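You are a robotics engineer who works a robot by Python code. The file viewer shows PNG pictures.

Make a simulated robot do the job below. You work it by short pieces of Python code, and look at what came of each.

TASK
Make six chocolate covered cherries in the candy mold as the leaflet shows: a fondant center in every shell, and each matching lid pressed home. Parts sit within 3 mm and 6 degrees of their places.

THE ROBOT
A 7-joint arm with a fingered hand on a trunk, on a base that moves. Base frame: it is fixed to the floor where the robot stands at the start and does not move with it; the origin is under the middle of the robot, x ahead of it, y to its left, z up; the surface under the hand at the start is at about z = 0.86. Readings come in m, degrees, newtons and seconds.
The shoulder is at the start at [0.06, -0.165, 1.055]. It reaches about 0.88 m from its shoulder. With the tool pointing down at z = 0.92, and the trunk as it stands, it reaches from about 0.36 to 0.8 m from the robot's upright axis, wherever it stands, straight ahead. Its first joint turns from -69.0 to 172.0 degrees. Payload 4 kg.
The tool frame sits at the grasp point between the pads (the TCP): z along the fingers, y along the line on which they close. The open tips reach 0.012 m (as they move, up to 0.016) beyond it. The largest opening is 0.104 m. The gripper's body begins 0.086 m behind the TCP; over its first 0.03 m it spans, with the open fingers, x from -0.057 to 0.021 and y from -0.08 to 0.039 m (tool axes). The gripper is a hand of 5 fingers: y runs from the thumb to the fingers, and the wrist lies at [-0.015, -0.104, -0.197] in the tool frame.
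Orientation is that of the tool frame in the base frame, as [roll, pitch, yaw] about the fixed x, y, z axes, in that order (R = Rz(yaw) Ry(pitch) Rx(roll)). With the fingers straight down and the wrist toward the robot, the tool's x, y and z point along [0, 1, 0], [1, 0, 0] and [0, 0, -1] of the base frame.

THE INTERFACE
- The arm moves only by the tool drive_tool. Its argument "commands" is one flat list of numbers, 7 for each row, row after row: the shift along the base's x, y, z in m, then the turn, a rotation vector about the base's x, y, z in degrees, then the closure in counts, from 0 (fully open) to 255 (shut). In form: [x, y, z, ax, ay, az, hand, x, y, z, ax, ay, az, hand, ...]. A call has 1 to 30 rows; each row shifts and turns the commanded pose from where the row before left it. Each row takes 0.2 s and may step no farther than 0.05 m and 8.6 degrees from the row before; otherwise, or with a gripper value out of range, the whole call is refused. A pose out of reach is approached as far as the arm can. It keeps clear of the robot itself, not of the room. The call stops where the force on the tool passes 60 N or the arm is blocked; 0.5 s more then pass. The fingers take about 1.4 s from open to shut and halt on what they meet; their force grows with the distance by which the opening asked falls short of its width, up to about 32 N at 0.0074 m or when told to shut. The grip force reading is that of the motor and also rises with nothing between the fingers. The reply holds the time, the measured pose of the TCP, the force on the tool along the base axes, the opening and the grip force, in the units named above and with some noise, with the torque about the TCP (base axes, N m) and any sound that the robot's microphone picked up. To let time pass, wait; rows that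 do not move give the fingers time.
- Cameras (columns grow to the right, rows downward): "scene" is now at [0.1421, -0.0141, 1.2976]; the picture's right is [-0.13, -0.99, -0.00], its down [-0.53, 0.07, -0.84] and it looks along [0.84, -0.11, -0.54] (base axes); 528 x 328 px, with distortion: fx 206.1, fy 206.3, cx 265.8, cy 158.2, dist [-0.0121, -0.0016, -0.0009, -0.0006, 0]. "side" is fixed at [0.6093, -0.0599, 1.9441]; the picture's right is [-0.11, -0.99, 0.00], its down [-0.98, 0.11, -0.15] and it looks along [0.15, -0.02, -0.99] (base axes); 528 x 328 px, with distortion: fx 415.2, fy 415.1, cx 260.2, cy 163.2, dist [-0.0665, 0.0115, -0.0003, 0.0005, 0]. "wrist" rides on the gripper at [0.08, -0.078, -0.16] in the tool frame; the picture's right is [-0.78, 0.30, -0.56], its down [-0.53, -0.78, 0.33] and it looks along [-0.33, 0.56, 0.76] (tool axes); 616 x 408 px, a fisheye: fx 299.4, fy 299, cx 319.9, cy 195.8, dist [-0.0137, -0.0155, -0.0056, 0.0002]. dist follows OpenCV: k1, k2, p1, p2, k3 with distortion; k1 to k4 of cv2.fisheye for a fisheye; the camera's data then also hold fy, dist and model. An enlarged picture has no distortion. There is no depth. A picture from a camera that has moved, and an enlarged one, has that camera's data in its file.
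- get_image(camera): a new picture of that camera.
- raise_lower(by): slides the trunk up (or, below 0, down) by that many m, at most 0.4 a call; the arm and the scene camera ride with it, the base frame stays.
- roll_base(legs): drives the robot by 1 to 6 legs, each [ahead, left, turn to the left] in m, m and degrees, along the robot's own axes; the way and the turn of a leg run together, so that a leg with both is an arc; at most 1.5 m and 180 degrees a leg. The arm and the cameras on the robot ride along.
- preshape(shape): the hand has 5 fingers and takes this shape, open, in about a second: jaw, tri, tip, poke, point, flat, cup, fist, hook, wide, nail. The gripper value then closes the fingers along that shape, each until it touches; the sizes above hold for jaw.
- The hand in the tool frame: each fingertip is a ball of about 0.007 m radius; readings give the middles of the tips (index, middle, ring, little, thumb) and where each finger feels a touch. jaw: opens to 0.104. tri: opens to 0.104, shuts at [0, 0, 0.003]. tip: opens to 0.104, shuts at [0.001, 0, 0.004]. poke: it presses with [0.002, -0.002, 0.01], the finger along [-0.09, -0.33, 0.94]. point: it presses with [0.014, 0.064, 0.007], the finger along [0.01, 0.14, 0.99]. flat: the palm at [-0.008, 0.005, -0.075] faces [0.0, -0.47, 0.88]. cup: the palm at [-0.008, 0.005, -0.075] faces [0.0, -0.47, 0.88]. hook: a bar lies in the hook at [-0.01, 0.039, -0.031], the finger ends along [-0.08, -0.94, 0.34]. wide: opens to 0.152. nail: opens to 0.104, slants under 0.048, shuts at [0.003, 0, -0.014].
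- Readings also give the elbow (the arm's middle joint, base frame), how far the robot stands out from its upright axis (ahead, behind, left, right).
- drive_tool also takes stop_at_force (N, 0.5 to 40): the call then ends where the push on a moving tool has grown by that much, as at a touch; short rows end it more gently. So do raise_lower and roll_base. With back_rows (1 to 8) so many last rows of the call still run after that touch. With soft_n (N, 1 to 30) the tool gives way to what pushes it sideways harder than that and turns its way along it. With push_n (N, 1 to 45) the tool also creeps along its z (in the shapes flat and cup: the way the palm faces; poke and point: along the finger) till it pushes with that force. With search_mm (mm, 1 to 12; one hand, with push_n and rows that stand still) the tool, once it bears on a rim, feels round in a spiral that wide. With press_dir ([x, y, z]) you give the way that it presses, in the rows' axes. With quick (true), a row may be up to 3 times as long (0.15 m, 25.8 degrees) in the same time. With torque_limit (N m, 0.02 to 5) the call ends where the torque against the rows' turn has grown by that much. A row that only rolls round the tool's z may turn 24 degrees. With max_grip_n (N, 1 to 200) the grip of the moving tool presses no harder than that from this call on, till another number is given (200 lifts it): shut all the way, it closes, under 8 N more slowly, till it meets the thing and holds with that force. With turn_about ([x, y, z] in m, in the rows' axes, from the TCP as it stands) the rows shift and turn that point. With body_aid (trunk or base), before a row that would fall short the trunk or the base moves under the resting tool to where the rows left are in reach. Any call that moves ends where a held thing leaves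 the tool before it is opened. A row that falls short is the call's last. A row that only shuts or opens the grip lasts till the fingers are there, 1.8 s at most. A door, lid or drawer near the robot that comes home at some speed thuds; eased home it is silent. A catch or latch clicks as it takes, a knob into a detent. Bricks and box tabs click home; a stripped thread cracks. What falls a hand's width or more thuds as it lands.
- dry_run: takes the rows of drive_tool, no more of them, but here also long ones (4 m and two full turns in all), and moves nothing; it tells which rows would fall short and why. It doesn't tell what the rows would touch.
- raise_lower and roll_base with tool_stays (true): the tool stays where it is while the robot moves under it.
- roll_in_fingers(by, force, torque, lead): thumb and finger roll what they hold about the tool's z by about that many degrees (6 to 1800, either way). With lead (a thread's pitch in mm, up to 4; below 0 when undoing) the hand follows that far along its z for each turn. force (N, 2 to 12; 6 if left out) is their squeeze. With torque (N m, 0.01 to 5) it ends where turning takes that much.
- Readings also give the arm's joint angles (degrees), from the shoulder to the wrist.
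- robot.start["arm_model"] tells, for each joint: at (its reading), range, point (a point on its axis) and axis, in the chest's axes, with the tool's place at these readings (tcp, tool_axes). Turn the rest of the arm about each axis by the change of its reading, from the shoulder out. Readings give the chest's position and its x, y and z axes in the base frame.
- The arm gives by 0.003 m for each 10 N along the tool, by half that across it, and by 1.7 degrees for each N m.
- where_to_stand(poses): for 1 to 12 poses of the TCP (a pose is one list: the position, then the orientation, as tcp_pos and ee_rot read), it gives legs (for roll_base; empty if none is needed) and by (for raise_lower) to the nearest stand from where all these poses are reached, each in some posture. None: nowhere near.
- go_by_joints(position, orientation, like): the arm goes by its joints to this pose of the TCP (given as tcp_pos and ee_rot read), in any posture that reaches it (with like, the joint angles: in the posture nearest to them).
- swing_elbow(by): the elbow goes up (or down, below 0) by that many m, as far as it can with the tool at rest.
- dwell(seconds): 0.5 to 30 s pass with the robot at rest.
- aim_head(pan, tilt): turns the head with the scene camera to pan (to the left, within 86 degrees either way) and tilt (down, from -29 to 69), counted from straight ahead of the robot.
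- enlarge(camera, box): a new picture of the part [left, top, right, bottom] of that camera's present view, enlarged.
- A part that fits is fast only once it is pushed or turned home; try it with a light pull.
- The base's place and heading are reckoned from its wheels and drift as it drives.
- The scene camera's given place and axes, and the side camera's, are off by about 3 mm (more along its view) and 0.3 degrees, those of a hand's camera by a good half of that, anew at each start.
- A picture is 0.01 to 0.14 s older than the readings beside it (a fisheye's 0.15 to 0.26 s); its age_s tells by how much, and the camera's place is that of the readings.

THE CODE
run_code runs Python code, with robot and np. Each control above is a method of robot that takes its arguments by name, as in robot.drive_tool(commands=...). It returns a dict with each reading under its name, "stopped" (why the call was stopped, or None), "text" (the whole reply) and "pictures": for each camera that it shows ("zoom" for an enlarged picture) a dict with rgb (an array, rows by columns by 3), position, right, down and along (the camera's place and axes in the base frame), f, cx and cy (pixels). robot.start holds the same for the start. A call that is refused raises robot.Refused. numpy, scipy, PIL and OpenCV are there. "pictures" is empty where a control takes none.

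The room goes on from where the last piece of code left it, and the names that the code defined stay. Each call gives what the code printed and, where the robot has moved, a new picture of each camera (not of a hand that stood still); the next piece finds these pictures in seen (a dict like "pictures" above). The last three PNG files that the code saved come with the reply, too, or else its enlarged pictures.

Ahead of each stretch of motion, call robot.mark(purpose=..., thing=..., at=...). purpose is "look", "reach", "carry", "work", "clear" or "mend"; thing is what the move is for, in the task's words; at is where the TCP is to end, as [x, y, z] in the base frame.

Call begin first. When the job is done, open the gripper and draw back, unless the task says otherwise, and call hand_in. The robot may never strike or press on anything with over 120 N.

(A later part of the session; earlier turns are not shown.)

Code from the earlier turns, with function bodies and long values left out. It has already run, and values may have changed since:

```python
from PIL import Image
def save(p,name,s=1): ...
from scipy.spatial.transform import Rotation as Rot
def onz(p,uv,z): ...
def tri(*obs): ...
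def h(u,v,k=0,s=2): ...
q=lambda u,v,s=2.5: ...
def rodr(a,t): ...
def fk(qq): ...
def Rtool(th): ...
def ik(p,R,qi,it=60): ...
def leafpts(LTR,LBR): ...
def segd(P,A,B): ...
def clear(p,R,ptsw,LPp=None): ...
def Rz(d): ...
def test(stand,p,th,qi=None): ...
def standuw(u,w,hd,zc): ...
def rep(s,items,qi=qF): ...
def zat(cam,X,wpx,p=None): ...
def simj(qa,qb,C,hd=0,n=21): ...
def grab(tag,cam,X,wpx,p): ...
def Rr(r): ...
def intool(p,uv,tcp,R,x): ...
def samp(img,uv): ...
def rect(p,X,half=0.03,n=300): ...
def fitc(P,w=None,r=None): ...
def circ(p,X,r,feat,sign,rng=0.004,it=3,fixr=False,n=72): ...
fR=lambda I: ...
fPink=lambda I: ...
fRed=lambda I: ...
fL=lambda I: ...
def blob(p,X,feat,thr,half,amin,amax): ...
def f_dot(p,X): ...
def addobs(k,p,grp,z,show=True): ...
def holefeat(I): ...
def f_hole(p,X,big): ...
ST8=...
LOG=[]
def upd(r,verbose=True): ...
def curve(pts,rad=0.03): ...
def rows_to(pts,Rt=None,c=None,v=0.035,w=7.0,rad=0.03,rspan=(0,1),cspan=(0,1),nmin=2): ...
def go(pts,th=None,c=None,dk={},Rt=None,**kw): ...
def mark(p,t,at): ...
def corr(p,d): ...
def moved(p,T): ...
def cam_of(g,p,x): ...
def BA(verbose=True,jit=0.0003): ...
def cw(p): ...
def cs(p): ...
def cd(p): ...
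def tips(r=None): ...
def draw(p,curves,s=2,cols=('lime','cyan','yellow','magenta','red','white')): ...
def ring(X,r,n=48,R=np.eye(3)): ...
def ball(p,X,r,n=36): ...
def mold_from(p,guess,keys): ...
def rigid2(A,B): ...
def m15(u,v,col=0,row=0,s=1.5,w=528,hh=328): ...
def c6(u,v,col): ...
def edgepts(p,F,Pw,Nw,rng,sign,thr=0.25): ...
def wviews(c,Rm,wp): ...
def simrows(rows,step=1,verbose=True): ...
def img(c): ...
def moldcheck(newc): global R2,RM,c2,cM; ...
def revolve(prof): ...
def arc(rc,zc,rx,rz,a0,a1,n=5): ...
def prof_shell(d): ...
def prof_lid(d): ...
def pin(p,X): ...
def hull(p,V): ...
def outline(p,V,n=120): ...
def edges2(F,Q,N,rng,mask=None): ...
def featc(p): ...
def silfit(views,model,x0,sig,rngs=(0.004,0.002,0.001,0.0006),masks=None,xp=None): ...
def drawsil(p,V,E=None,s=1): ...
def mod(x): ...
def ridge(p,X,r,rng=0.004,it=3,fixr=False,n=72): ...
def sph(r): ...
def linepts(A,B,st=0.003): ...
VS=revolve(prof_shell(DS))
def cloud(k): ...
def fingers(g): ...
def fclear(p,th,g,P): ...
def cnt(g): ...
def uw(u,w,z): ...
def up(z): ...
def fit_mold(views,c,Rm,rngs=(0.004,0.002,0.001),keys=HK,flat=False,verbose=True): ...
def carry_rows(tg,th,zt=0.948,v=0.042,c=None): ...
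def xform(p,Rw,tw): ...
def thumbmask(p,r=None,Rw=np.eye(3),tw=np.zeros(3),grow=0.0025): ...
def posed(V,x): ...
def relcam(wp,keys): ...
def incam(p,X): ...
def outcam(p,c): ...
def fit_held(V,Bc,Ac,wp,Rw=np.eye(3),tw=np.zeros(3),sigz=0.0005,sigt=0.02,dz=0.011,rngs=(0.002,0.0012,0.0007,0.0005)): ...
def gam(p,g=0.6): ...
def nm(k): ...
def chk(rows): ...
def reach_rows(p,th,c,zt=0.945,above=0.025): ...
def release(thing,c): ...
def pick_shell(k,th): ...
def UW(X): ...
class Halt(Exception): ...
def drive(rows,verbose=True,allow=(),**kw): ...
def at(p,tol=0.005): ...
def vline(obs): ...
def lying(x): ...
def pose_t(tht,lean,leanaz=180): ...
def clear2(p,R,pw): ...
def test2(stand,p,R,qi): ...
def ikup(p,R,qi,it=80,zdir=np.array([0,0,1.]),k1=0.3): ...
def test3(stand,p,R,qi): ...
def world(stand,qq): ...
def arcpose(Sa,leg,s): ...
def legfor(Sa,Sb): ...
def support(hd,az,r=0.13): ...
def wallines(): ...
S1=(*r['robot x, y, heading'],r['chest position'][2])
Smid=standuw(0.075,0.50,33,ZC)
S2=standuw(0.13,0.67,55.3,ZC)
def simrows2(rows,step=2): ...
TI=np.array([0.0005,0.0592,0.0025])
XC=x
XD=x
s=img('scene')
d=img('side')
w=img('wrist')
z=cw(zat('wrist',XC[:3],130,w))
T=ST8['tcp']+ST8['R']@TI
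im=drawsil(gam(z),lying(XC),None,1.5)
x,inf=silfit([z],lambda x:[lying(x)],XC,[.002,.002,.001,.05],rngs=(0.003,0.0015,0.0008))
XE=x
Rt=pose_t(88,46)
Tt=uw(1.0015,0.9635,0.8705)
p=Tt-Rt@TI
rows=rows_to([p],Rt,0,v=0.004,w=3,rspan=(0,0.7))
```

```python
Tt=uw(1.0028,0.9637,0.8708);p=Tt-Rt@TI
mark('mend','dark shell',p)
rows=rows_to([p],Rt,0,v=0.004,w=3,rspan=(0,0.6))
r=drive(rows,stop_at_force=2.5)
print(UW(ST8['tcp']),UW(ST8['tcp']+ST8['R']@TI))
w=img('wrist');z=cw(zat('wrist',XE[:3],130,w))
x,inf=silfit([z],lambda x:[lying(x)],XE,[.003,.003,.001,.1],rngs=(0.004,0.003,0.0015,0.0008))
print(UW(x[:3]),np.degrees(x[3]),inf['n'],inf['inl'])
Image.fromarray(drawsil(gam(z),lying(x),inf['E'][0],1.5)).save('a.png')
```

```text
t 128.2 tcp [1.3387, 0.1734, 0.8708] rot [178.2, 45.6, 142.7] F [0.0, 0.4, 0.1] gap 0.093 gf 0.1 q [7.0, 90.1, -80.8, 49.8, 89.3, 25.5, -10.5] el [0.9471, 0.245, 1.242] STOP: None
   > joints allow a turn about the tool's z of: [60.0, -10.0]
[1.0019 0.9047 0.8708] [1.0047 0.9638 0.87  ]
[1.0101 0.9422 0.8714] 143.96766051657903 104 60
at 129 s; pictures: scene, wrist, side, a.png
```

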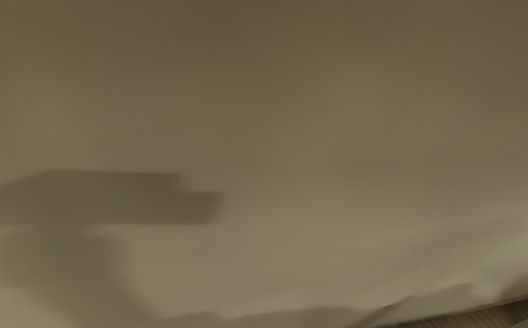

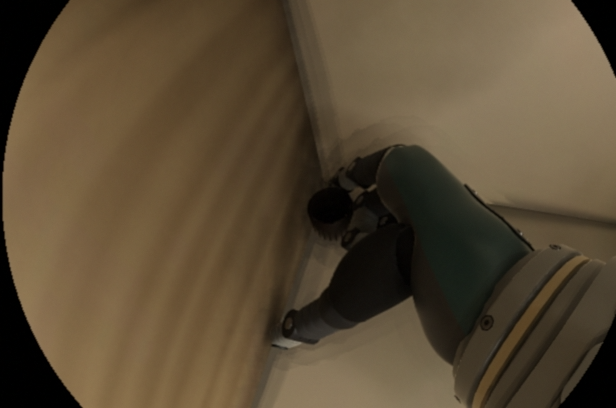

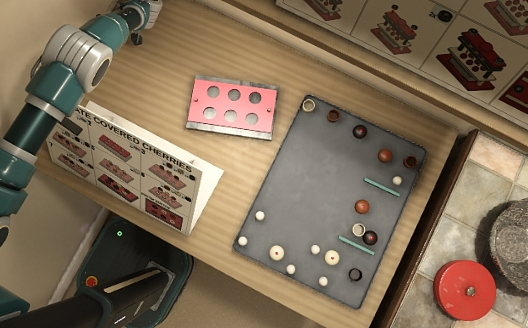

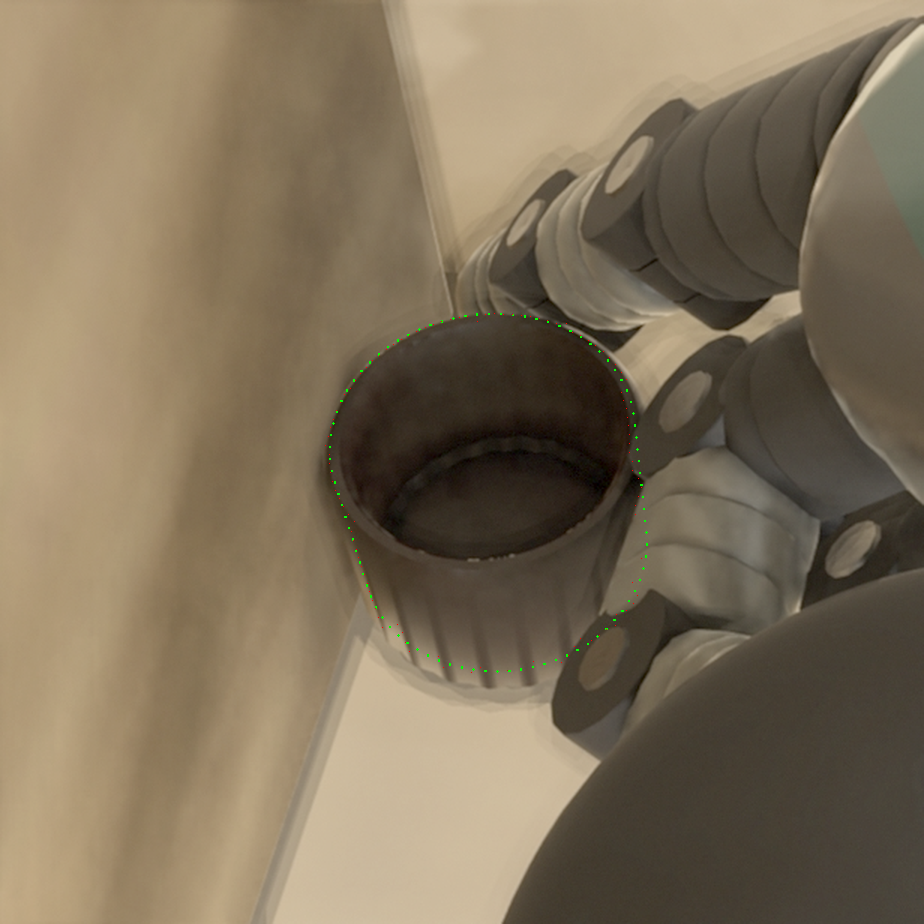

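```python
p=ST8['tcp']+uw(0.0,0.012,0)
mark('mend','dark shell',p)
n=9
rows=np.zeros((n+2,7));rows[:n,:3]=uw(0,0.012,0)/n;rows[:n,6]=np.round(np.linspace(0,cnt(0.040),n+1)[1:]);rows[n:,6]=cnt(0.040)
rows[:2,:3]=0;rows[2:n,:3]=uw(0,0.012,0)/(n-2)
r=drive(rows,stop_at_force=3,max_grip_n=6)
print(UW(ST8['tcp']),[UW(t) for t in tips()[[0,4]]],r['touch'])
w=img('wrist');z=cw(zat('wrist',ST8['tcp'],150,w))
x0=np.r_[uw(1.005,0.921,0.8701),XE[3]]
Image.fromarray(drawsil(gam(z),lying(x0),None,1.5)).save('a.png')
```

```text
t 131.5 tcp [1.3388, 0.1791, 0.8708] rot [178.4, 45.5, 143.1] F [-0.7, 1.4, 0.4] gap 0.0835 gf 6.2 q [7.3, 90.2, -80.3, 50.2, 89.1, 24.9, -11.0] el [0.9468, 0.2415, 1.2408] STOP: stopped in row 6: the force on the tool changed by as much as was asked; the commanded pose now lies on the row's line, as far along as the tool got
   > touch: [[-0.0041, 0.0459, 0.0116], -, -, -, [0.0031, -0.0472, 0.0126]]
   > joints allow a turn about the tool's z of: [60.0, 0.0]
   > stopped in row 6: the force on the tool changed by as much as was asked; the commanded pose now lies on the row's line, as far along as the tool got
[0.9987 0.9094 0.8708] [array([1.0021, 0.951 , 0.8671]), array([1.001 , 0.8684, 0.8672])] [[-0.0041, 0.0459, 0.0116], None, None, None, [0.0031, -0.0472, 0.0126]]
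at 132 s; pictures: scene, wrist, side, a.png
```

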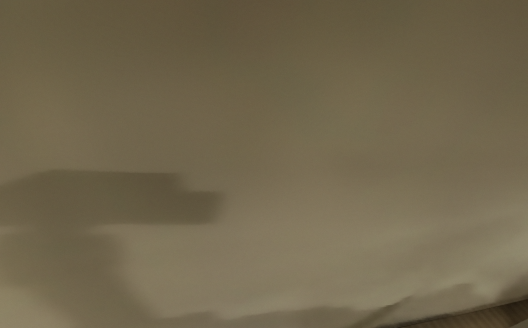

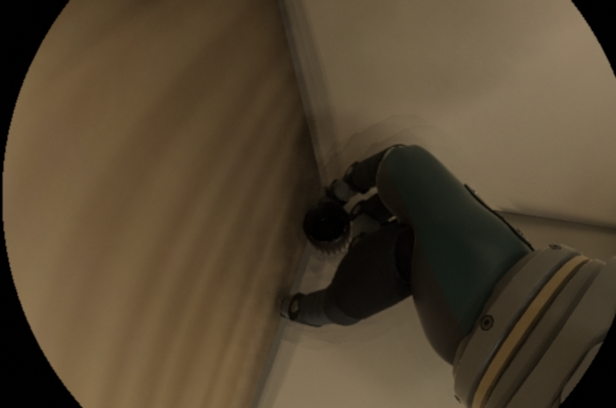

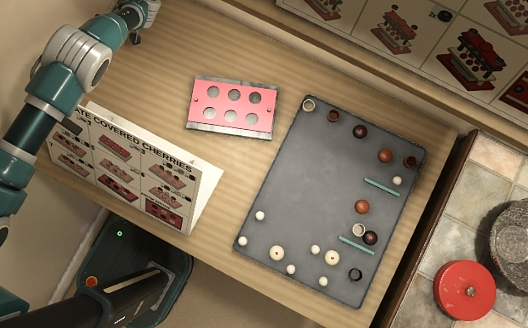

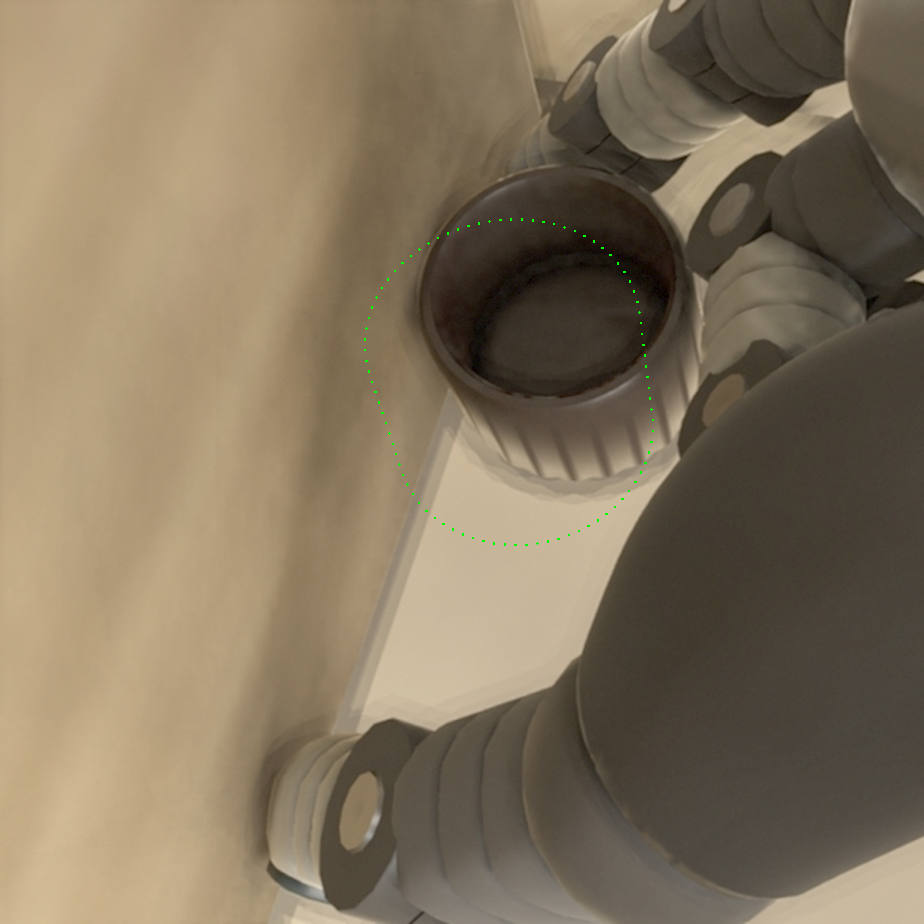

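```python
r=ST8['r']
print(r['fingertips'])
for i in (0,4):
    t=ST8['tcp']+ST8['R']@np.array(r['touch'][i]);c=tips()[i];print(UW(t),UW(c),UW(t-c)*1e3)
x0=np.r_[uw(1.009,0.929,0.874),np.radians(150)]
x,inf=silfit([z],lambda x:[lying(x)],x0,[.005,.005,.005,.2],rngs=(0.004,0.003,0.0015,0.0008))
print(UW(x[:3]),np.degrees(x[3]),inf['n'],inf['inl'])
im=drawsil(gam(z),lying(x),inf['E'][0],1)
q=dict(z);q['rgb']=im
Image.fromarray(draw(q,[ball(z,tips()[0],0.007),ball(z,tips()[4],0.007)],1.5)).save('a.png')
```

```text
[[0.0014, 0.0416, 0.005], [-0.0089, -0.0027, -0.058], [-0.0249, -0.0065, -0.0644], [-0.0375, -0.0064, -0.0702], [-0.0001, -0.041, 0.0041]]
[1.0107 0.9552 0.8665] [1.0021 0.951  0.8671] [ 8.6408  4.154  -0.6172]
[1.0047 0.8623 0.8588] [1.001  0.8684 0.8672] [ 3.7091 -6.1071 -8.3591]
[1.0084 0.9313 0.8735] 150.8620313875475 118 60
at 132 s; pictures: a.png
```

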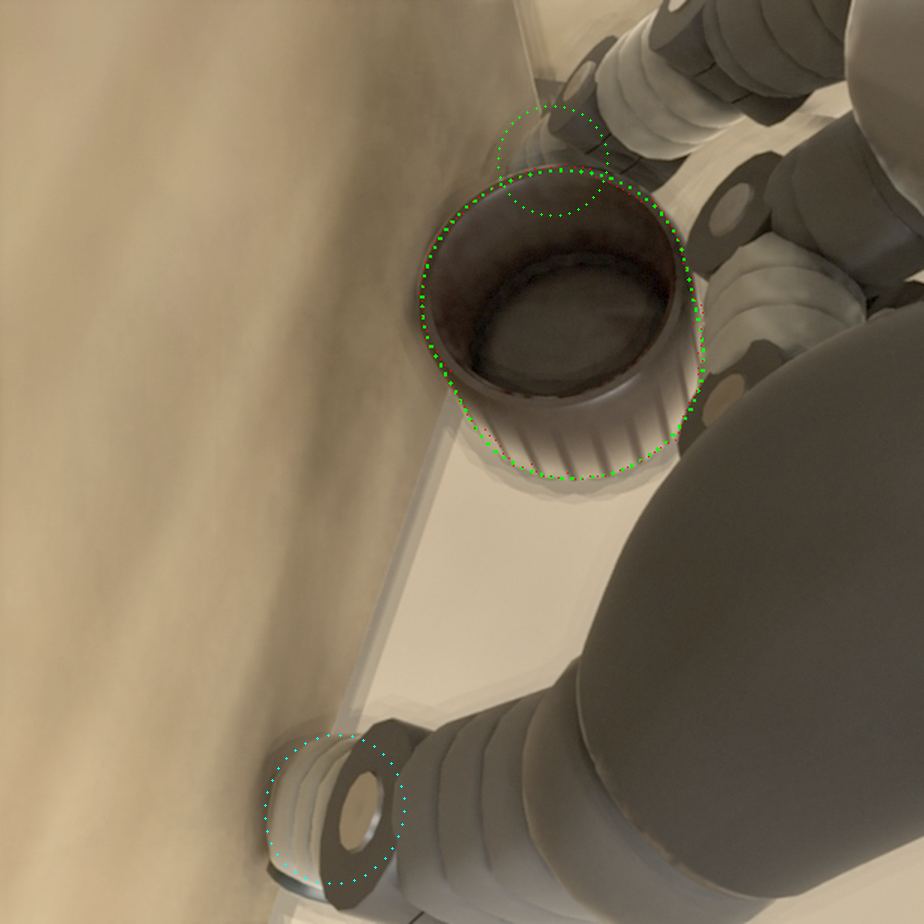

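```python
d=uw(-0.0042,0.001,0.0066);p=ST8['tcp']+d
mark('mend','dark shell',p)
c0=cnt(0.071)
rows=np.array([[*(d/3),0,0,0,c0]]*3+[[0,0,0,0,0,0,c0]])
r=drive(rows,allow=('held thing',))
print(UW(ST8['tcp']),[UW(t) for t in tips()[[0,4]]],r['touch'],UW(p))
w=img('wrist');z=cw(zat('wrist',ST8['tcp'],150,w))
x0=x
x,inf=silfit([z],lambda x:[lying(x)],x0,[.005,.005,.005,.2],rngs=(0.004,0.003,0.0015,0.0008))
print(UW(x[:3]),np.degrees(x[3]),inf['n'],inf['inl'])
im=drawsil(gam(z),lying(x),inf['E'][0],1)
q=dict(z);q['rgb']=im
Image.fromarray(draw(q,[ball(z,tips()[0],0.007),ball(z,tips()[4],0.007)],1.5)).save('a.png')
```

```text
t 133.6 tcp [1.3351, 0.1803, 0.8783] rot [178.2, 45.5, 142.8] F [-0.1, -0.1, 0.1] gap 0.0745 gf 0.0 q [7.3, 91.9, -80.4, 52.9, 91.8, 24.7, -13.6] el [0.9427, 0.2412, 1.2525] STOP: None
   > joints allow a turn about the tool's z of: [60.0, 0.0]
Traceback (most recent call last):
  File "code87", line 6, in <module>
    print(UW(ST8['tcp']),[UW(t) for t in tips()[[0,4]]],r['touch'],UW(p))
                                                        ~^^^^^^^^^
KeyError: 'touch'
at 134 s; pictures: scene, wrist, side
```

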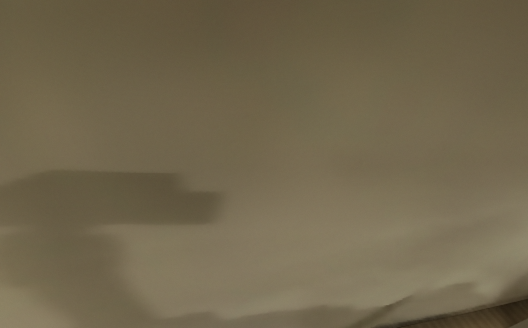

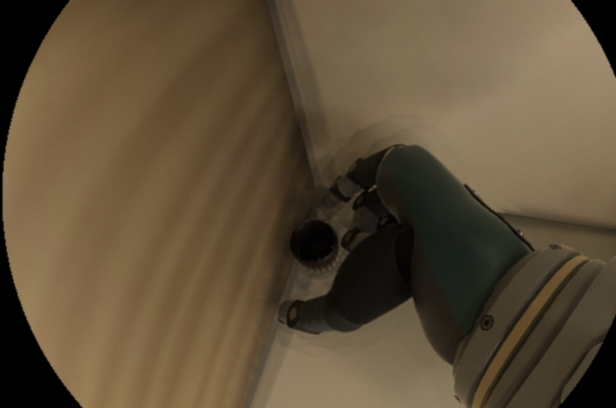

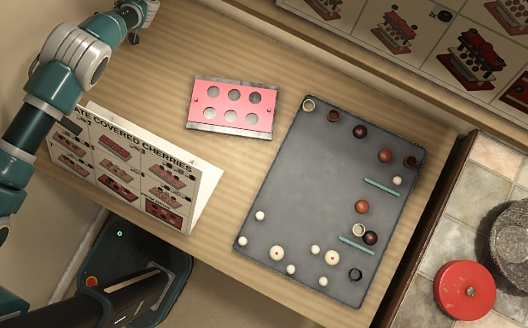

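```python
print(UW(ST8['tcp']),[UW(t) for t in tips()[[0,4]]],UW(p))
w=img('wrist');z=cw(zat('wrist',ST8['tcp'],130,w))
x0=np.r_[uw(1.003,0.914,0.874),np.radians(150)]
x,inf=silfit([z],lambda x:[lying(x)],x0,[.005,.005,.005,.2],rngs=(0.005,0.004,0.003,0.0015,0.0008))
print(UW(x[:3]),np.degrees(x[3]),inf['n'],inf['inl'],UW(z['position']))
im=drawsil(gam(z),lying(x),inf['E'][0],1)
q=dict(z);q['rgb']=im
Image.fromarray(draw(q,[ball(z,tips()[0],0.007),ball(z,tips()[4],0.007)],1.5)).save('a.png')
save(gam(z),'b.png',1.5)
```

```text
[0.995  0.9083 0.8783] [array([0.9988, 0.9514, 0.8769]), array([0.9964, 0.8644, 0.8752])] [0.9945 0.9104 0.8774]
[1.0072 0.9171 0.8735] 154.22292864677456 118 58 [0.8214 0.8333 0.9306]
at 134 s; pictures: a.png, b.png
```

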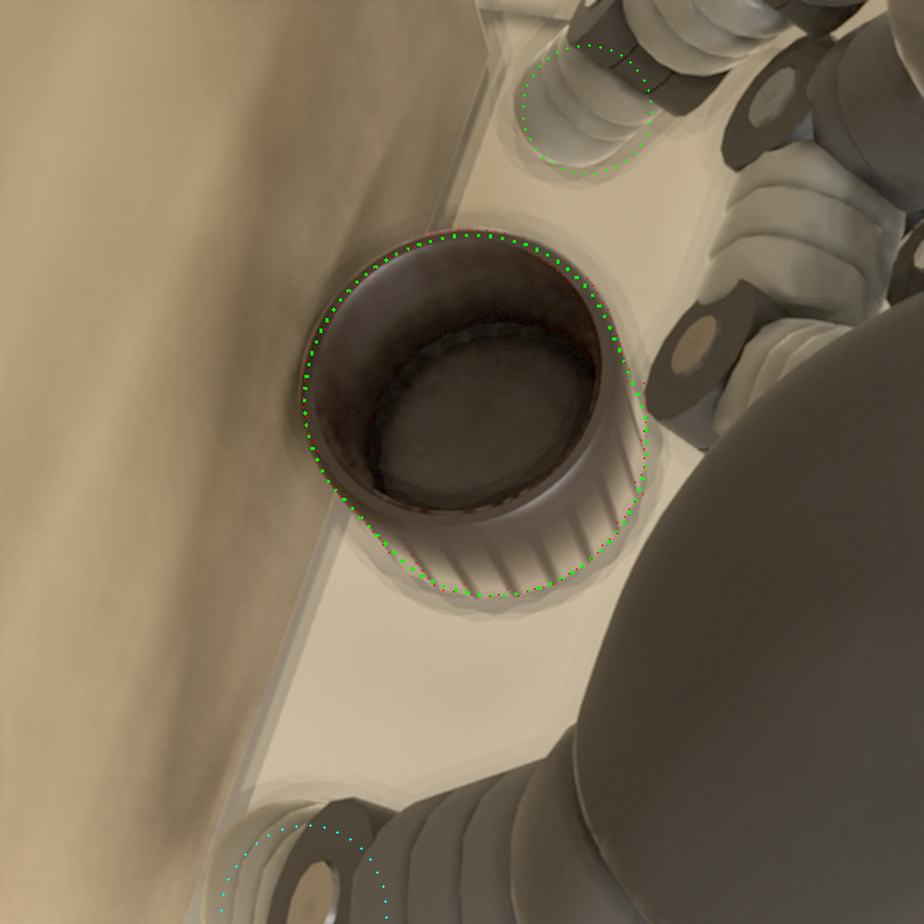

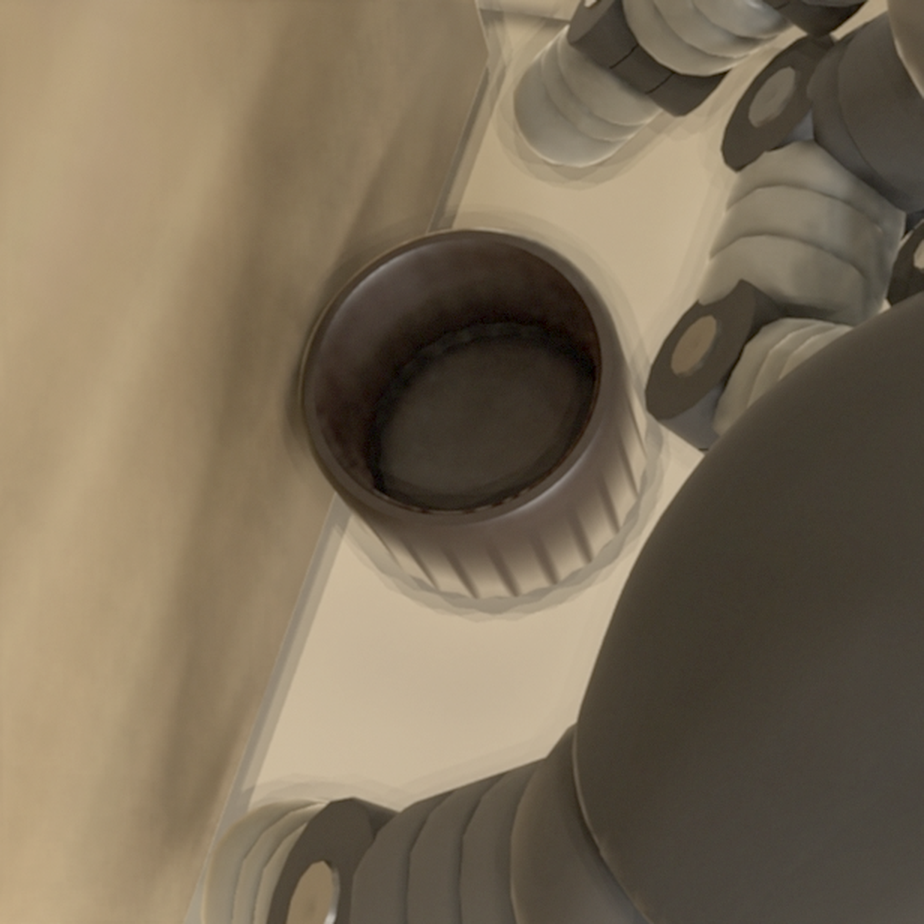

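```python
p=uw(0.9962,0.9135,0.8768);d=p-ST8['tcp']
mark('mend','dark shell',p)
c0=ST8['c']
rows=np.array([[*(d/3),0,0,0,cnt(g)] for g in (0.064,0.056,0.048)]+[[0,0,0,0,0,0,cnt(g)] for g in (0.042,0.036,0.030)]+[[0,0,0,0,0,0,255]]*3)
r=drive(rows,max_grip_n=6)
print(UW(ST8['tcp']),[UW(t) for t in tips()[[0,4]]],r['fingertips'])
w=img('wrist');z=cw(zat('wrist',ST8['tcp'],130,w))
x,inf=silfit([z],lambda x:[lying(x)],x,[.005,.005,.005,.2],rngs=(0.004,0.003,0.0015,0.0008))
print(UW(x[:3]),np.degrees(x[3]),inf['n'],inf['inl'])
im=drawsil(gam(z),lying(x),inf['E'][0],1)
q=dict(z);q['rgb']=im
Image.fromarray(draw(q,[ball(z,tips()[0],0.007),ball(z,tips()[4],0.007)],1.5)).save('a.png')
```

```text
t 137.0 tcp [1.3408, 0.1857, 0.8758] rot [178.4, 45.5, 142.9] F [0.5, -1.0, -0.8] gap 0.0295 gf 6.2 q [7.9, 91.2, -79.6, 52.0, 90.6, 23.8, -13.2] el [0.9459, 0.2408, 1.2502] STOP: None
   > mean force: [-0.13, 0.01, -0.03]
   > touch: [[-0.0007, 0.0152, 0.0043], -, -, -, [0.001, -0.0155, 0.002]]
   > joints allow a turn about the tool's z of: [60.0, 0.0]
[0.9966 0.916  0.8758] [array([1.0003, 0.9355, 0.8729]), array([0.9981, 0.8936, 0.873 ])] [[0.0001, 0.0196, 0.0046], [-0.0081, -0.0028, -0.056], [-0.0251, -0.0071, -0.0631], [-0.0358, -0.0069, -0.0677], [0.0003, -0.0224, 0.0031]]
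[1.0119 0.9188 0.8724] 162.02250168755953 115 56
at 137 s; pictures: scene, wrist, side, a.png
```

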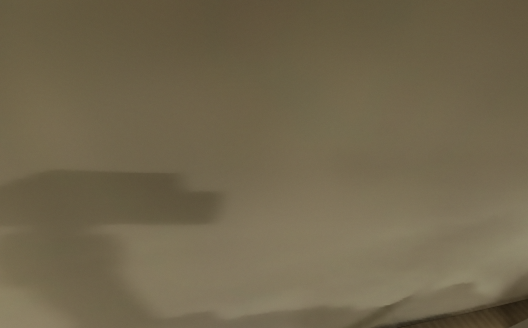

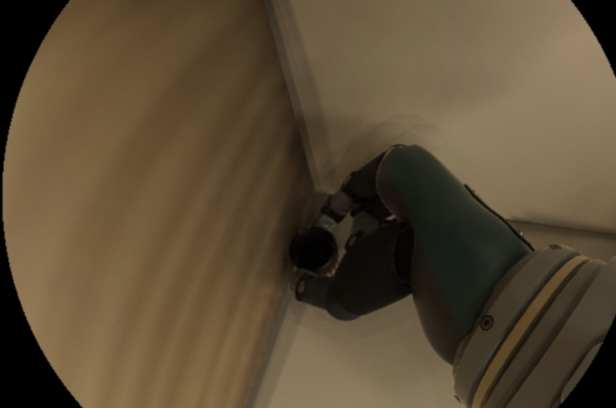

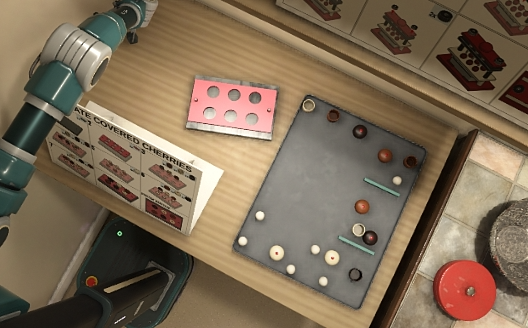

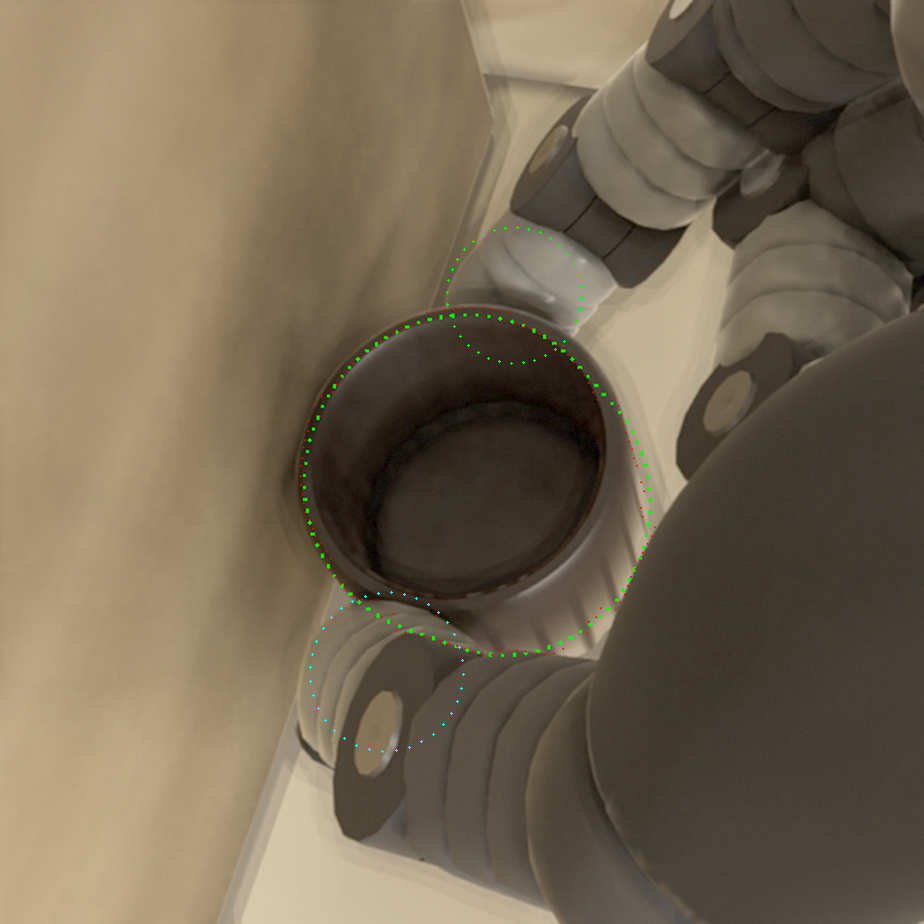

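```python
p=uw(0.975,0.895,0.897)
mark('mend','dark shell',uw(0.885,0.785,1.08))
rows=rows_to([p],None,255,v=0.012)
r=drive(rows)
print(UW(ST8['tcp']),r['fingertips'])
w=img('wrist');z=cw(zat('wrist',ST8['tcp'],130,w))
save(gam(z),'a.png',1.5)
rows=rows_to([uw(0.93,0.85,0.95),uw(0.885,0.785,1.08)],pose_t(88,35),255,v=0.03,rad=0.05)
print(len(rows),{k:round(float(v),3) for k,v in simrows2(rows,2).items()})
```

```text
t 139.2 tcp [1.3096, 0.1789, 0.8968] rot [178.3, 45.5, 142.8] F [0.0, 0.3, -0.6] gap 0.0295 gf 6.5 q [6.2, 98.7, -83.2, 64.2, 103.3, 28.2, -23.0] el [0.9447, 0.2369, 1.2956] STOP: None
   > touch: [[0.0004, 0.0153, 0.0033], -, -, -, [0.0011, -0.0166, 0.0018]]
   > joints allow a turn about the tool's z of: [50.0, -60.0]
[0.9748 0.8926 0.8968] [[0.0001, 0.0196, 0.0046], [-0.0076, -0.002, -0.059], [-0.0252, -0.0047, -0.0665], [-0.0374, -0.005, -0.0712], [0.0003, -0.0224, 0.0031]]
0 [0.971 0.889 0.902] [  6. 100. -84.  66. 104.  28. -23.] [0.64 0.73 1.3 ] {'wallL': 0.035, 'wallB': 0.034, 'table': 0.048, '-err': -0.0}
2 [0.943 0.862 0.935] [  5. 109. -88.  77. 105.  32. -22.] [0.63 0.72 1.35] {'wallL': 0.061, 'wallB': 0.059, '-err': -0.0}
4 [0.92  0.835 0.981] [  4. 118. -91.  86. 101.  36. -14.] [0.62 0.72 1.4 ] {'-err': -0.0}
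6 [0.902 0.81  1.03 ] [  3. 127. -95.  91.  93.  39.  -4.] [0.59 0.72 1.44] {'shelf': 0.065, '-err': -0.0}
8 [0.887 0.788 1.074] [  1. 133. -98.  94.  86.  44.   6.] [0.57 0.72 1.48] {'shelf': 0.05, '-err': -0.0}
9 [0.885 0.785 1.08 ] [  1. 134. -98.  94.  85.  45.   7.] [0.56 0.72 1.48] {'shelf': 0.046, '-err': -0.0}
10 {'up': 0.105, 'fore': 0.106, 'wr': 0.159, 'hand': 0.169, 'cam': 0.111, 'wallL': 0.035, 'wallB': 0.034, 'table': 0.048, 'shelf': 0.046, 'tips': 0.256, '-err': -0.0}
at 139 s; pictures: scene, wrist, side, a.png
```

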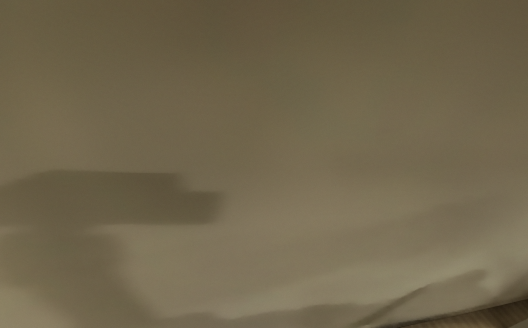

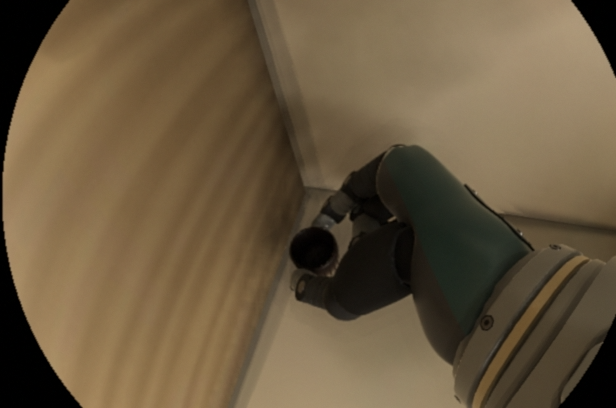

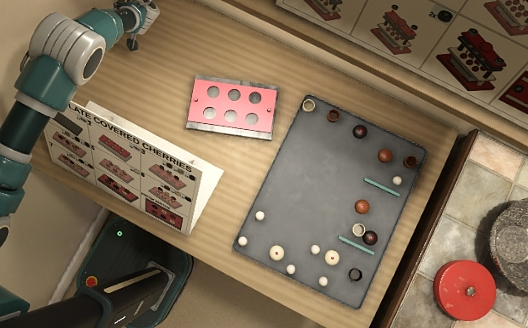

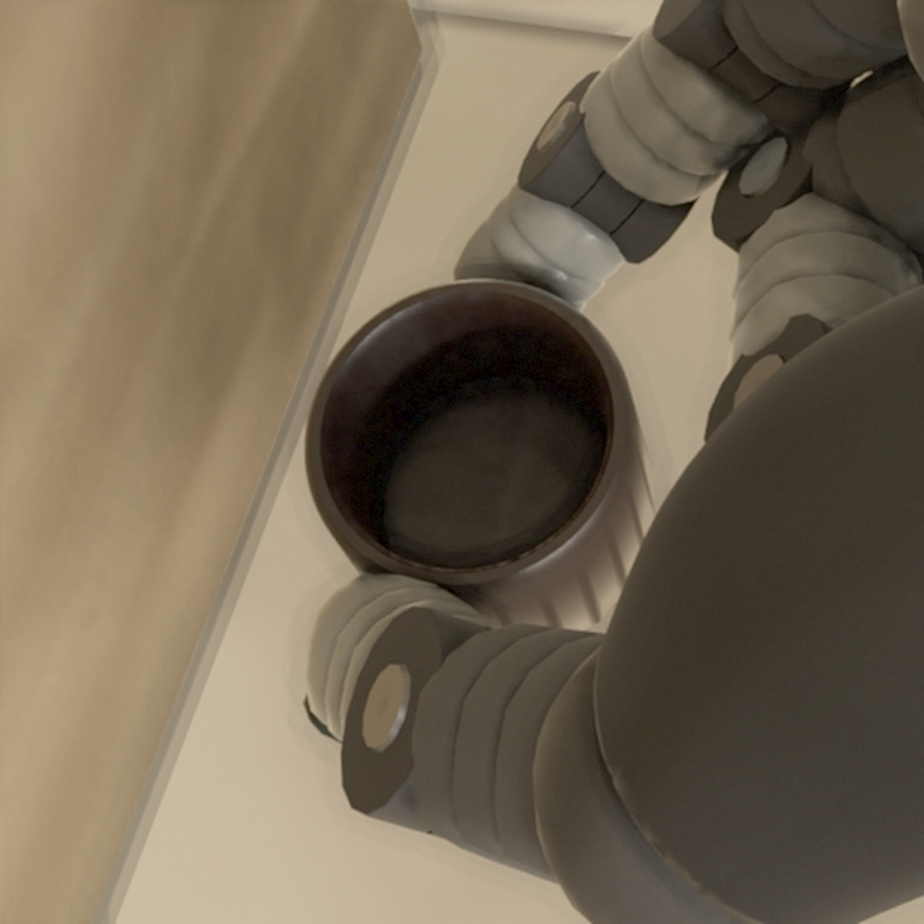

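```python
r=drive(rows);at(uw(0.885,0.785,1.08),0.008)
w=img('wrist');z=cw(zat('wrist',ST8['tcp'],130,w));save(gam(z),'a.png',1)
print(S1,Smid,S2)
for l in LOG:
    if 'robot x, y, heading' in l: 
        k=tuple(np.round(l['robot x, y, heading'],2))
        if k!=globals().get('_last'): print(l['time'],l['robot x, y, heading'],l['chest position'],l['tcp_pos'],l['ee_rot'],l['joint angles']);_last=k
print([ (l['time'],l['tcp_pos'],l['ee_rot'],l['joint angles']) for l in LOG[-22:-6]])
```

```text
t 141.8 tcp [1.1749, 0.1425, 1.0811] rot [178.6, 35.2, 142.8] F [-0.2, 0.9, -0.9] gap 0.0279 gf 6.0 q [0.9, 133.9, -98.4, 94.5, 85.8, 45.0, 5.7] el [0.8739, 0.28, 1.4848] STOP: None
   > touch: [[0.0005, 0.0165, 0.004], -, -, -, [0.0017, -0.0157, 0.0035]]
   > joints allow a turn about the tool's z of: [60.0, -180.0]
(0.2408, 0.2305, 5.7, 1.2617) (np.float64(0.3463005647927274), np.float64(0.3683760562580554), 33, 1.265) (np.float64(0.48829600603266154), np.float64(0.47683016944458434), 55.3, 1.265)
11.0 [0.2409, 0.2306, 5.7] [0.2429, 0.2266, 1.0537] [0.7356, -0.1614, 1.0683] [179.7, -0.1, 154.7] [93.3, 75.3, -52.7, 74.0, 112.3, -107.2, -47.2]
103.0 [0.5, 0.482, 54.8] [0.501, 0.4767, 1.2613] [1.1805, 0.1377, 1.0787] [178.9, 34.9, 142.3] [8.5, 134.1, -98.3, 93.1, 79.1, 38.9, 8.6]
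133.6 [0.5002, 0.4821, 54.7] [0.5018, 0.4768, 1.2627] [1.3351, 0.1803, 0.8783] [178.2, 45.5, 142.8] [7.3, 91.9, -80.4, 52.9, 91.8, 24.7, -13.6]
137.0 [0.5002, 0.4821, 54.8] [0.5019, 0.4769, 1.2627] [1.3408, 0.1857, 0.8758] [178.4, 45.5, 142.9] [7.9, 91.2, -79.6, 52.0, 90.6, 23.8, -13.2]
[(55.8, [0.9956, 0.0474, 0.903], [179.9, -0.3, 145.1], [85.6, 31.7, -60.1, 36.0, 92.7, -77.8, -48.7]), (56.6, [0.9948, 0.0479, 0.9026], [179.9, -0.3, 145.1], [85.7, 31.5, -59.7, 35.8, 92.3, -78.0, -48.7]), (63.5, [0.6175, -0.2657, 0.8864], [-179.7, 0.0, 122.2], [64.1, 117.1, -71.4, 99.1, 129.0, -58.3, -52.9]), (66.2, [0.6175, -0.2657, 0.8864], [-179.7, 0.1, 122.2], [64.1, 117.1, -71.4, 99.1, 129.0, -58.3, -52.9]), (70.3, [0.9655, -0.0368, 0.9033], [180.0, 0.1, 100.1], [72.9, 48.5, -49.1, 70.1, 62.6, -74.7, 8.7]), (72.0, [0.9663, -0.0369, 0.8923], [180.0, 0.0, 100.2], [71.5, 48.6, -49.0, 70.4, 62.4, -73.5, 8.8]), (74.9, [1.0167, -0.015, 0.8902], [-179.3, 0.1, 99.8], [77.6, 37.0, -50.5, 51.6, 59.5, -71.4, 2.4]), (76.8, [1.0083, -0.0174, 0.8978], [-179.7, 0.1, 99.8], [76.5, 39.6, -49.9, 56.6, 59.6, -72.5, 4.4]), (81.3, [0.6124, -0.2425, 0.9687], [179.9, -0.6, 115.0], [64.7, 120.5, -57.9, 103.9, 125.3, -65.2, -34.9]), (84.5, [0.6113, -0.242, 1.1803], [179.9, -0.6, 115.0], [65.1, 120.5, -58.2, 104.1, 125.0, -65.1, -34.7]), (85.4, [0.6122, -0.2418, 1.1809], [179.9, -0.5, 115.0], [65.1, 120.5, -58.1, 104.1, 125.0, -65.2, -34.7]), (97.1, [0.4323, -0.5095, 1.0812], [178.2, 34.9, 93.2], [9.0, 134.0, -98.7, 93.0, 79.3, 39.3, 8.1]), (103.0, [1.1805, 0.1377, 1.0787], [178.9, 34.9, 142.3], [8.5, 134.1, -98.3, 93.1, 79.1, 38.9, 8.6]), (111.8, [1.2835, 0.185, 0.9222], [178.9, 33.1, 143.1], [7.6, 105.3, -85.3, 67.3, 76.0, 27.1, 11.0]), (115.8, [1.3268, 0.1808, 0.9], [178.0, 37.8, 142.4], [7.9, 96.4, -81.3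, 54.5, 72.5, 24.9, 10.8]), (120.2, [1.3331, 0.1764, 0.8831], [178.1, 38.1, 142.7], [6.9, 92.0, -80.2, 48.0, 68.1, 25.9, 14.9])]
at 142 s; pictures: scene, wrist, side, a.png
```

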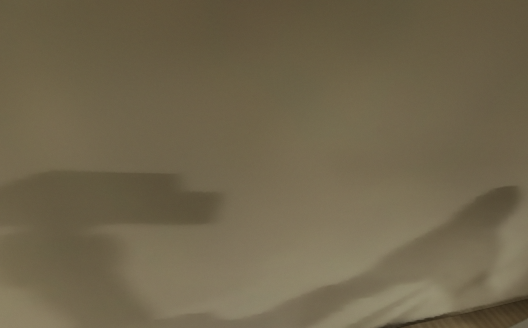

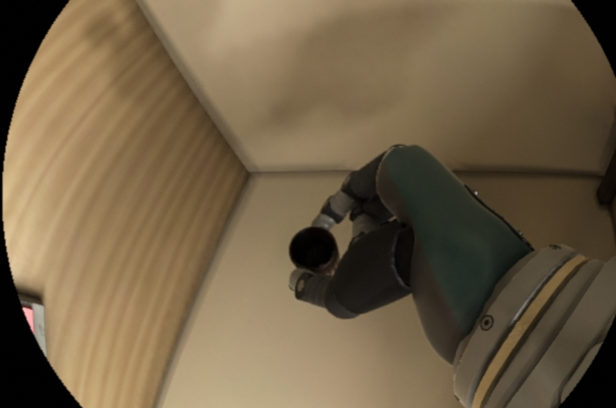

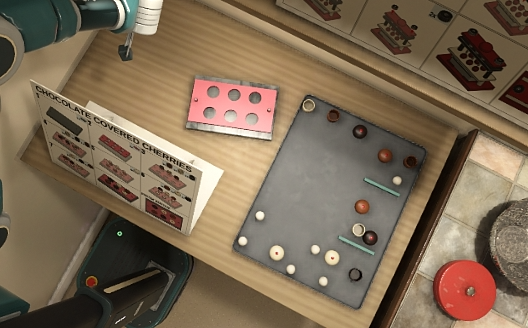

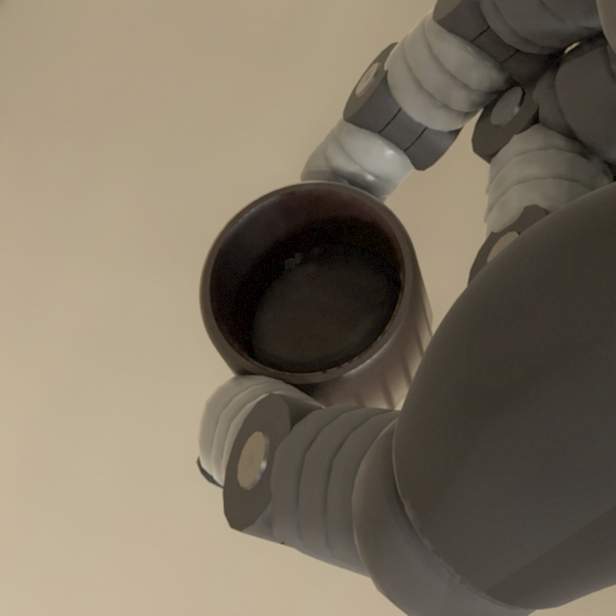

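```python
Sa=(*ST8['r']['robot x, y, heading'],1.2627);qq=np.array(ST8['r']['joint angles'])
l1=legfor(Sa,Smid);l2=legfor(Smid,S1);print(l1,l2)
for S_,l in((Sa,l1),(Smid,l2)):
    for s in np.linspace(0,1,7):
        st=arcpose(S_,l,s);p,R,pw=world(st,qq);c=clear2(p,R,pw)
        b=UW(np.array([st[0],st[1],0]))
        print(np.round(st[:3],3),UW(p).round(2),'front',round(b[0]+support(st[2],-34.7),3),'left',round(b[1]+support(st[2],55.3),3),{k:round(float(v),3) for k,v in c.items() if v<0.12})
```

```text
[np.float64(-0.1908257112348218), np.float64(0.024850521124905663), -21.799999999999997] [np.float64(-0.14660753311508523), np.float64(-0.09603729326824147), -27.3]
[ 0.5    0.482 54.8  ] [0.88 0.79 1.09] front 0.378 left 0.922 {'cam': 0.108, 'wallB': 0.115, 'shelf': 0.047}
[ 0.478  0.459 51.167] [0.88 0.71 1.09] front 0.379 left 0.897 {'cam': 0.103, 'wallB': 0.115, 'shelf': 0.051}
[ 0.454  0.438 47.533] [0.87 0.63 1.09] front 0.378 left 0.872 {'cam': 0.095, 'shelf': 0.058}
[ 0.429  0.418 43.9  ] [0.86 0.55 1.09] front 0.374 left 0.847 {'cam': 0.082, 'shelf': 0.07}
[ 0.402  0.4   40.267] [0.85 0.48 1.09] front 0.368 left 0.822 {'cam': 0.069, 'shelf': 0.084}
[ 0.375  0.383 36.633] [0.83 0.4  1.09] front 0.359 left 0.798 {'cam': 0.086, 'shelf': 0.097}
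[ 0.346  0.368 33.   ] [0.81 0.32 1.09] front 0.349 left 0.774 {'shelf': 0.115}
[ 0.346  0.368 33.   ] [0.81 0.32 1.09] front 0.349 left 0.774 {'shelf': 0.113}
[ 0.333  0.342 28.45 ] [0.79 0.24 1.09] front 0.357 left 0.749 {}
[ 0.319  0.317 23.9  ] [0.77 0.15 1.09] front 0.363 left 0.723 {}
[ 0.302  0.293 19.35 ] [0.75 0.07 1.09] front 0.365 left 0.696 {}
[ 0.283  0.271 14.8  ] [ 0.72 -0.01  1.09] front 0.364 left 0.669 {}
[ 0.263  0.25  10.25 ] [ 0.68 -0.09  1.09] front 0.359 left 0.64 {}
[0.241 0.23  5.7  ] [ 0.63 -0.16  1.09] front 0.352 left 0.612 {}
at 142 s; pictures: none, as the robot has not moved
```

```python
p,R,pw=world(S1,qq)
mark('mend','dark shell',p)
r=upd(robot.roll_base(legs=[[float(x) for x in l1],[float(x) for x in l2]]))
print(r['robot x, y, heading'],r['chest position'])
w=img('wrist');z=cw(zat('wrist',ST8['tcp'],130,w));save(gam(z),'a.png',1)
```

```text
t 145.4 tcp [0.4216, -0.5082, 1.0813] rot [178.4, 35.2, 93.5] F [-0.3, 0.4, 0.1] gap 0.0279 gf 5.9 q [0.9, 134.1, -98.4, 94.6, 85.8, 45.0, 5.6] el [0.327, -0.1863, 1.4842] STOP: None
   > touch: [[-0.0002, 0.0158, 0.0042], -, -, -, [0.0009, -0.0165, 0.0024]]
[0.2357, 0.227, 5.6] [0.2346, 0.2208, 1.2633]
at 145 s; pictures: scene, wrist, side, a.png
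```

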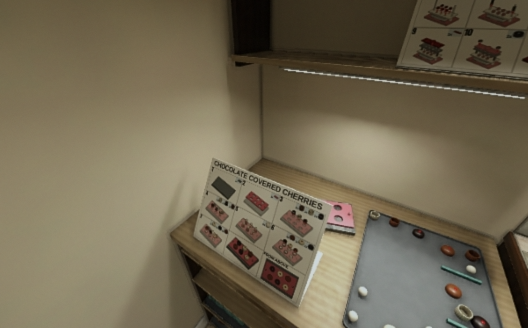

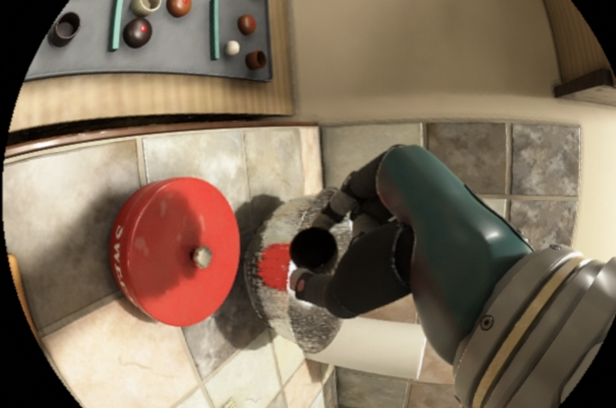

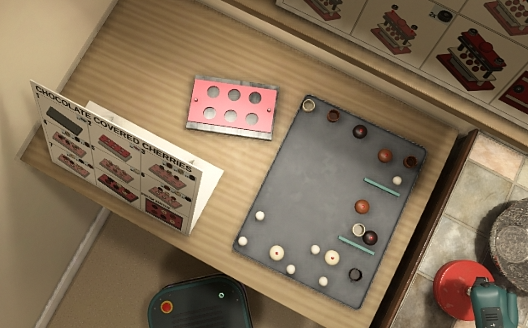

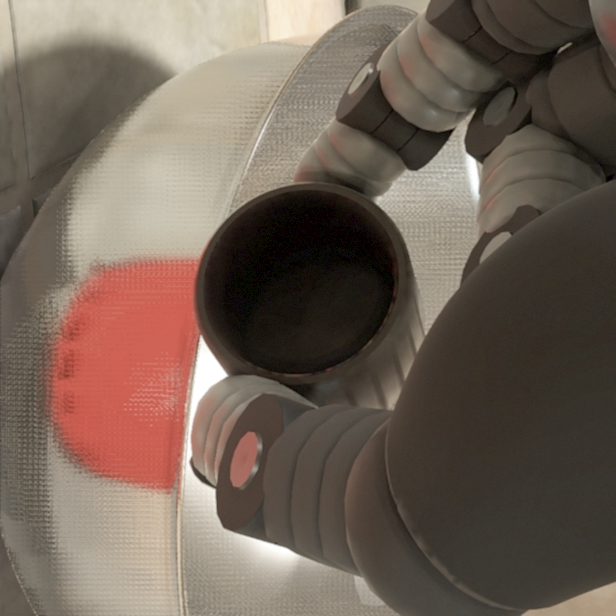

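```python
print(VS[:: len(VS)//12][:,[0,1,2]])
w=img('wrist');z=cw(zat('wrist',ST8['tcp'],110,w))
R0=ST8['R'];p0=ST8['tcp']
def inhand(x):
    Rm=Rot.from_rotvec([x[3],x[4],0]).as_matrix()
    return Rm
def shell_t(x):
    a_=np.array([np.sin(x[3])*np.cos(x[4]),np.sin(x[4]),-np.cos(x[3])*np.cos(x[4])]);e1=np.cross([0,1.,0],a_);e1/=np.linalg.norm(e1);Rm=np.c_[e1,np.cross(a_,e1),a_]
    return x[:3],Rm
def shw(x):
    c,Rm=shell_t(x);return (((VS-[0,0,0.0115])@Rm.T+c)@R0.T+p0)
def rimw(x,r=0.0147):
    c,Rm=shell_t(x);return ring(c+Rm[:,2]*0.0115,r,48,Rm)@R0.T+p0
def botw(x,r=0.0135):
    c,Rm=shell_t(x);return ring(c-Rm[:,2]*0.009,r,48,Rm)@R0.T+p0
x0=np.array([0,0,0.004,np.radians(44),np.radians(-10)])
q=dict(gam(z,0.5));q['rgb']=drawsil(q,shw(x0),None,1)
Image.fromarray(draw(q,[rimw(x0),botw(x0)],1.5)).save('a.png')
```

```text
[[ 0.0149  0.      0.    ]
 [-0.0131 -0.007   0.    ]
 [ 0.0087  0.013   0.0003]
 [-0.0015 -0.0155  0.0003]
 [-0.0061  0.0147  0.001 ]
 [ 0.0123 -0.0101  0.001 ]
 [-0.0156  0.0031  0.022 ]
 [ 0.0151  0.0046  0.0225]
 [-0.0111 -0.0111  0.0225]
 [ 0.0045  0.0147  0.0229]
 [ 0.003  -0.0151  0.0229]
 [-0.0095  0.0115  0.023 ]
 [ 0.0138 -0.0057  0.023 ]]
at 145 s; pictures: a.png
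```

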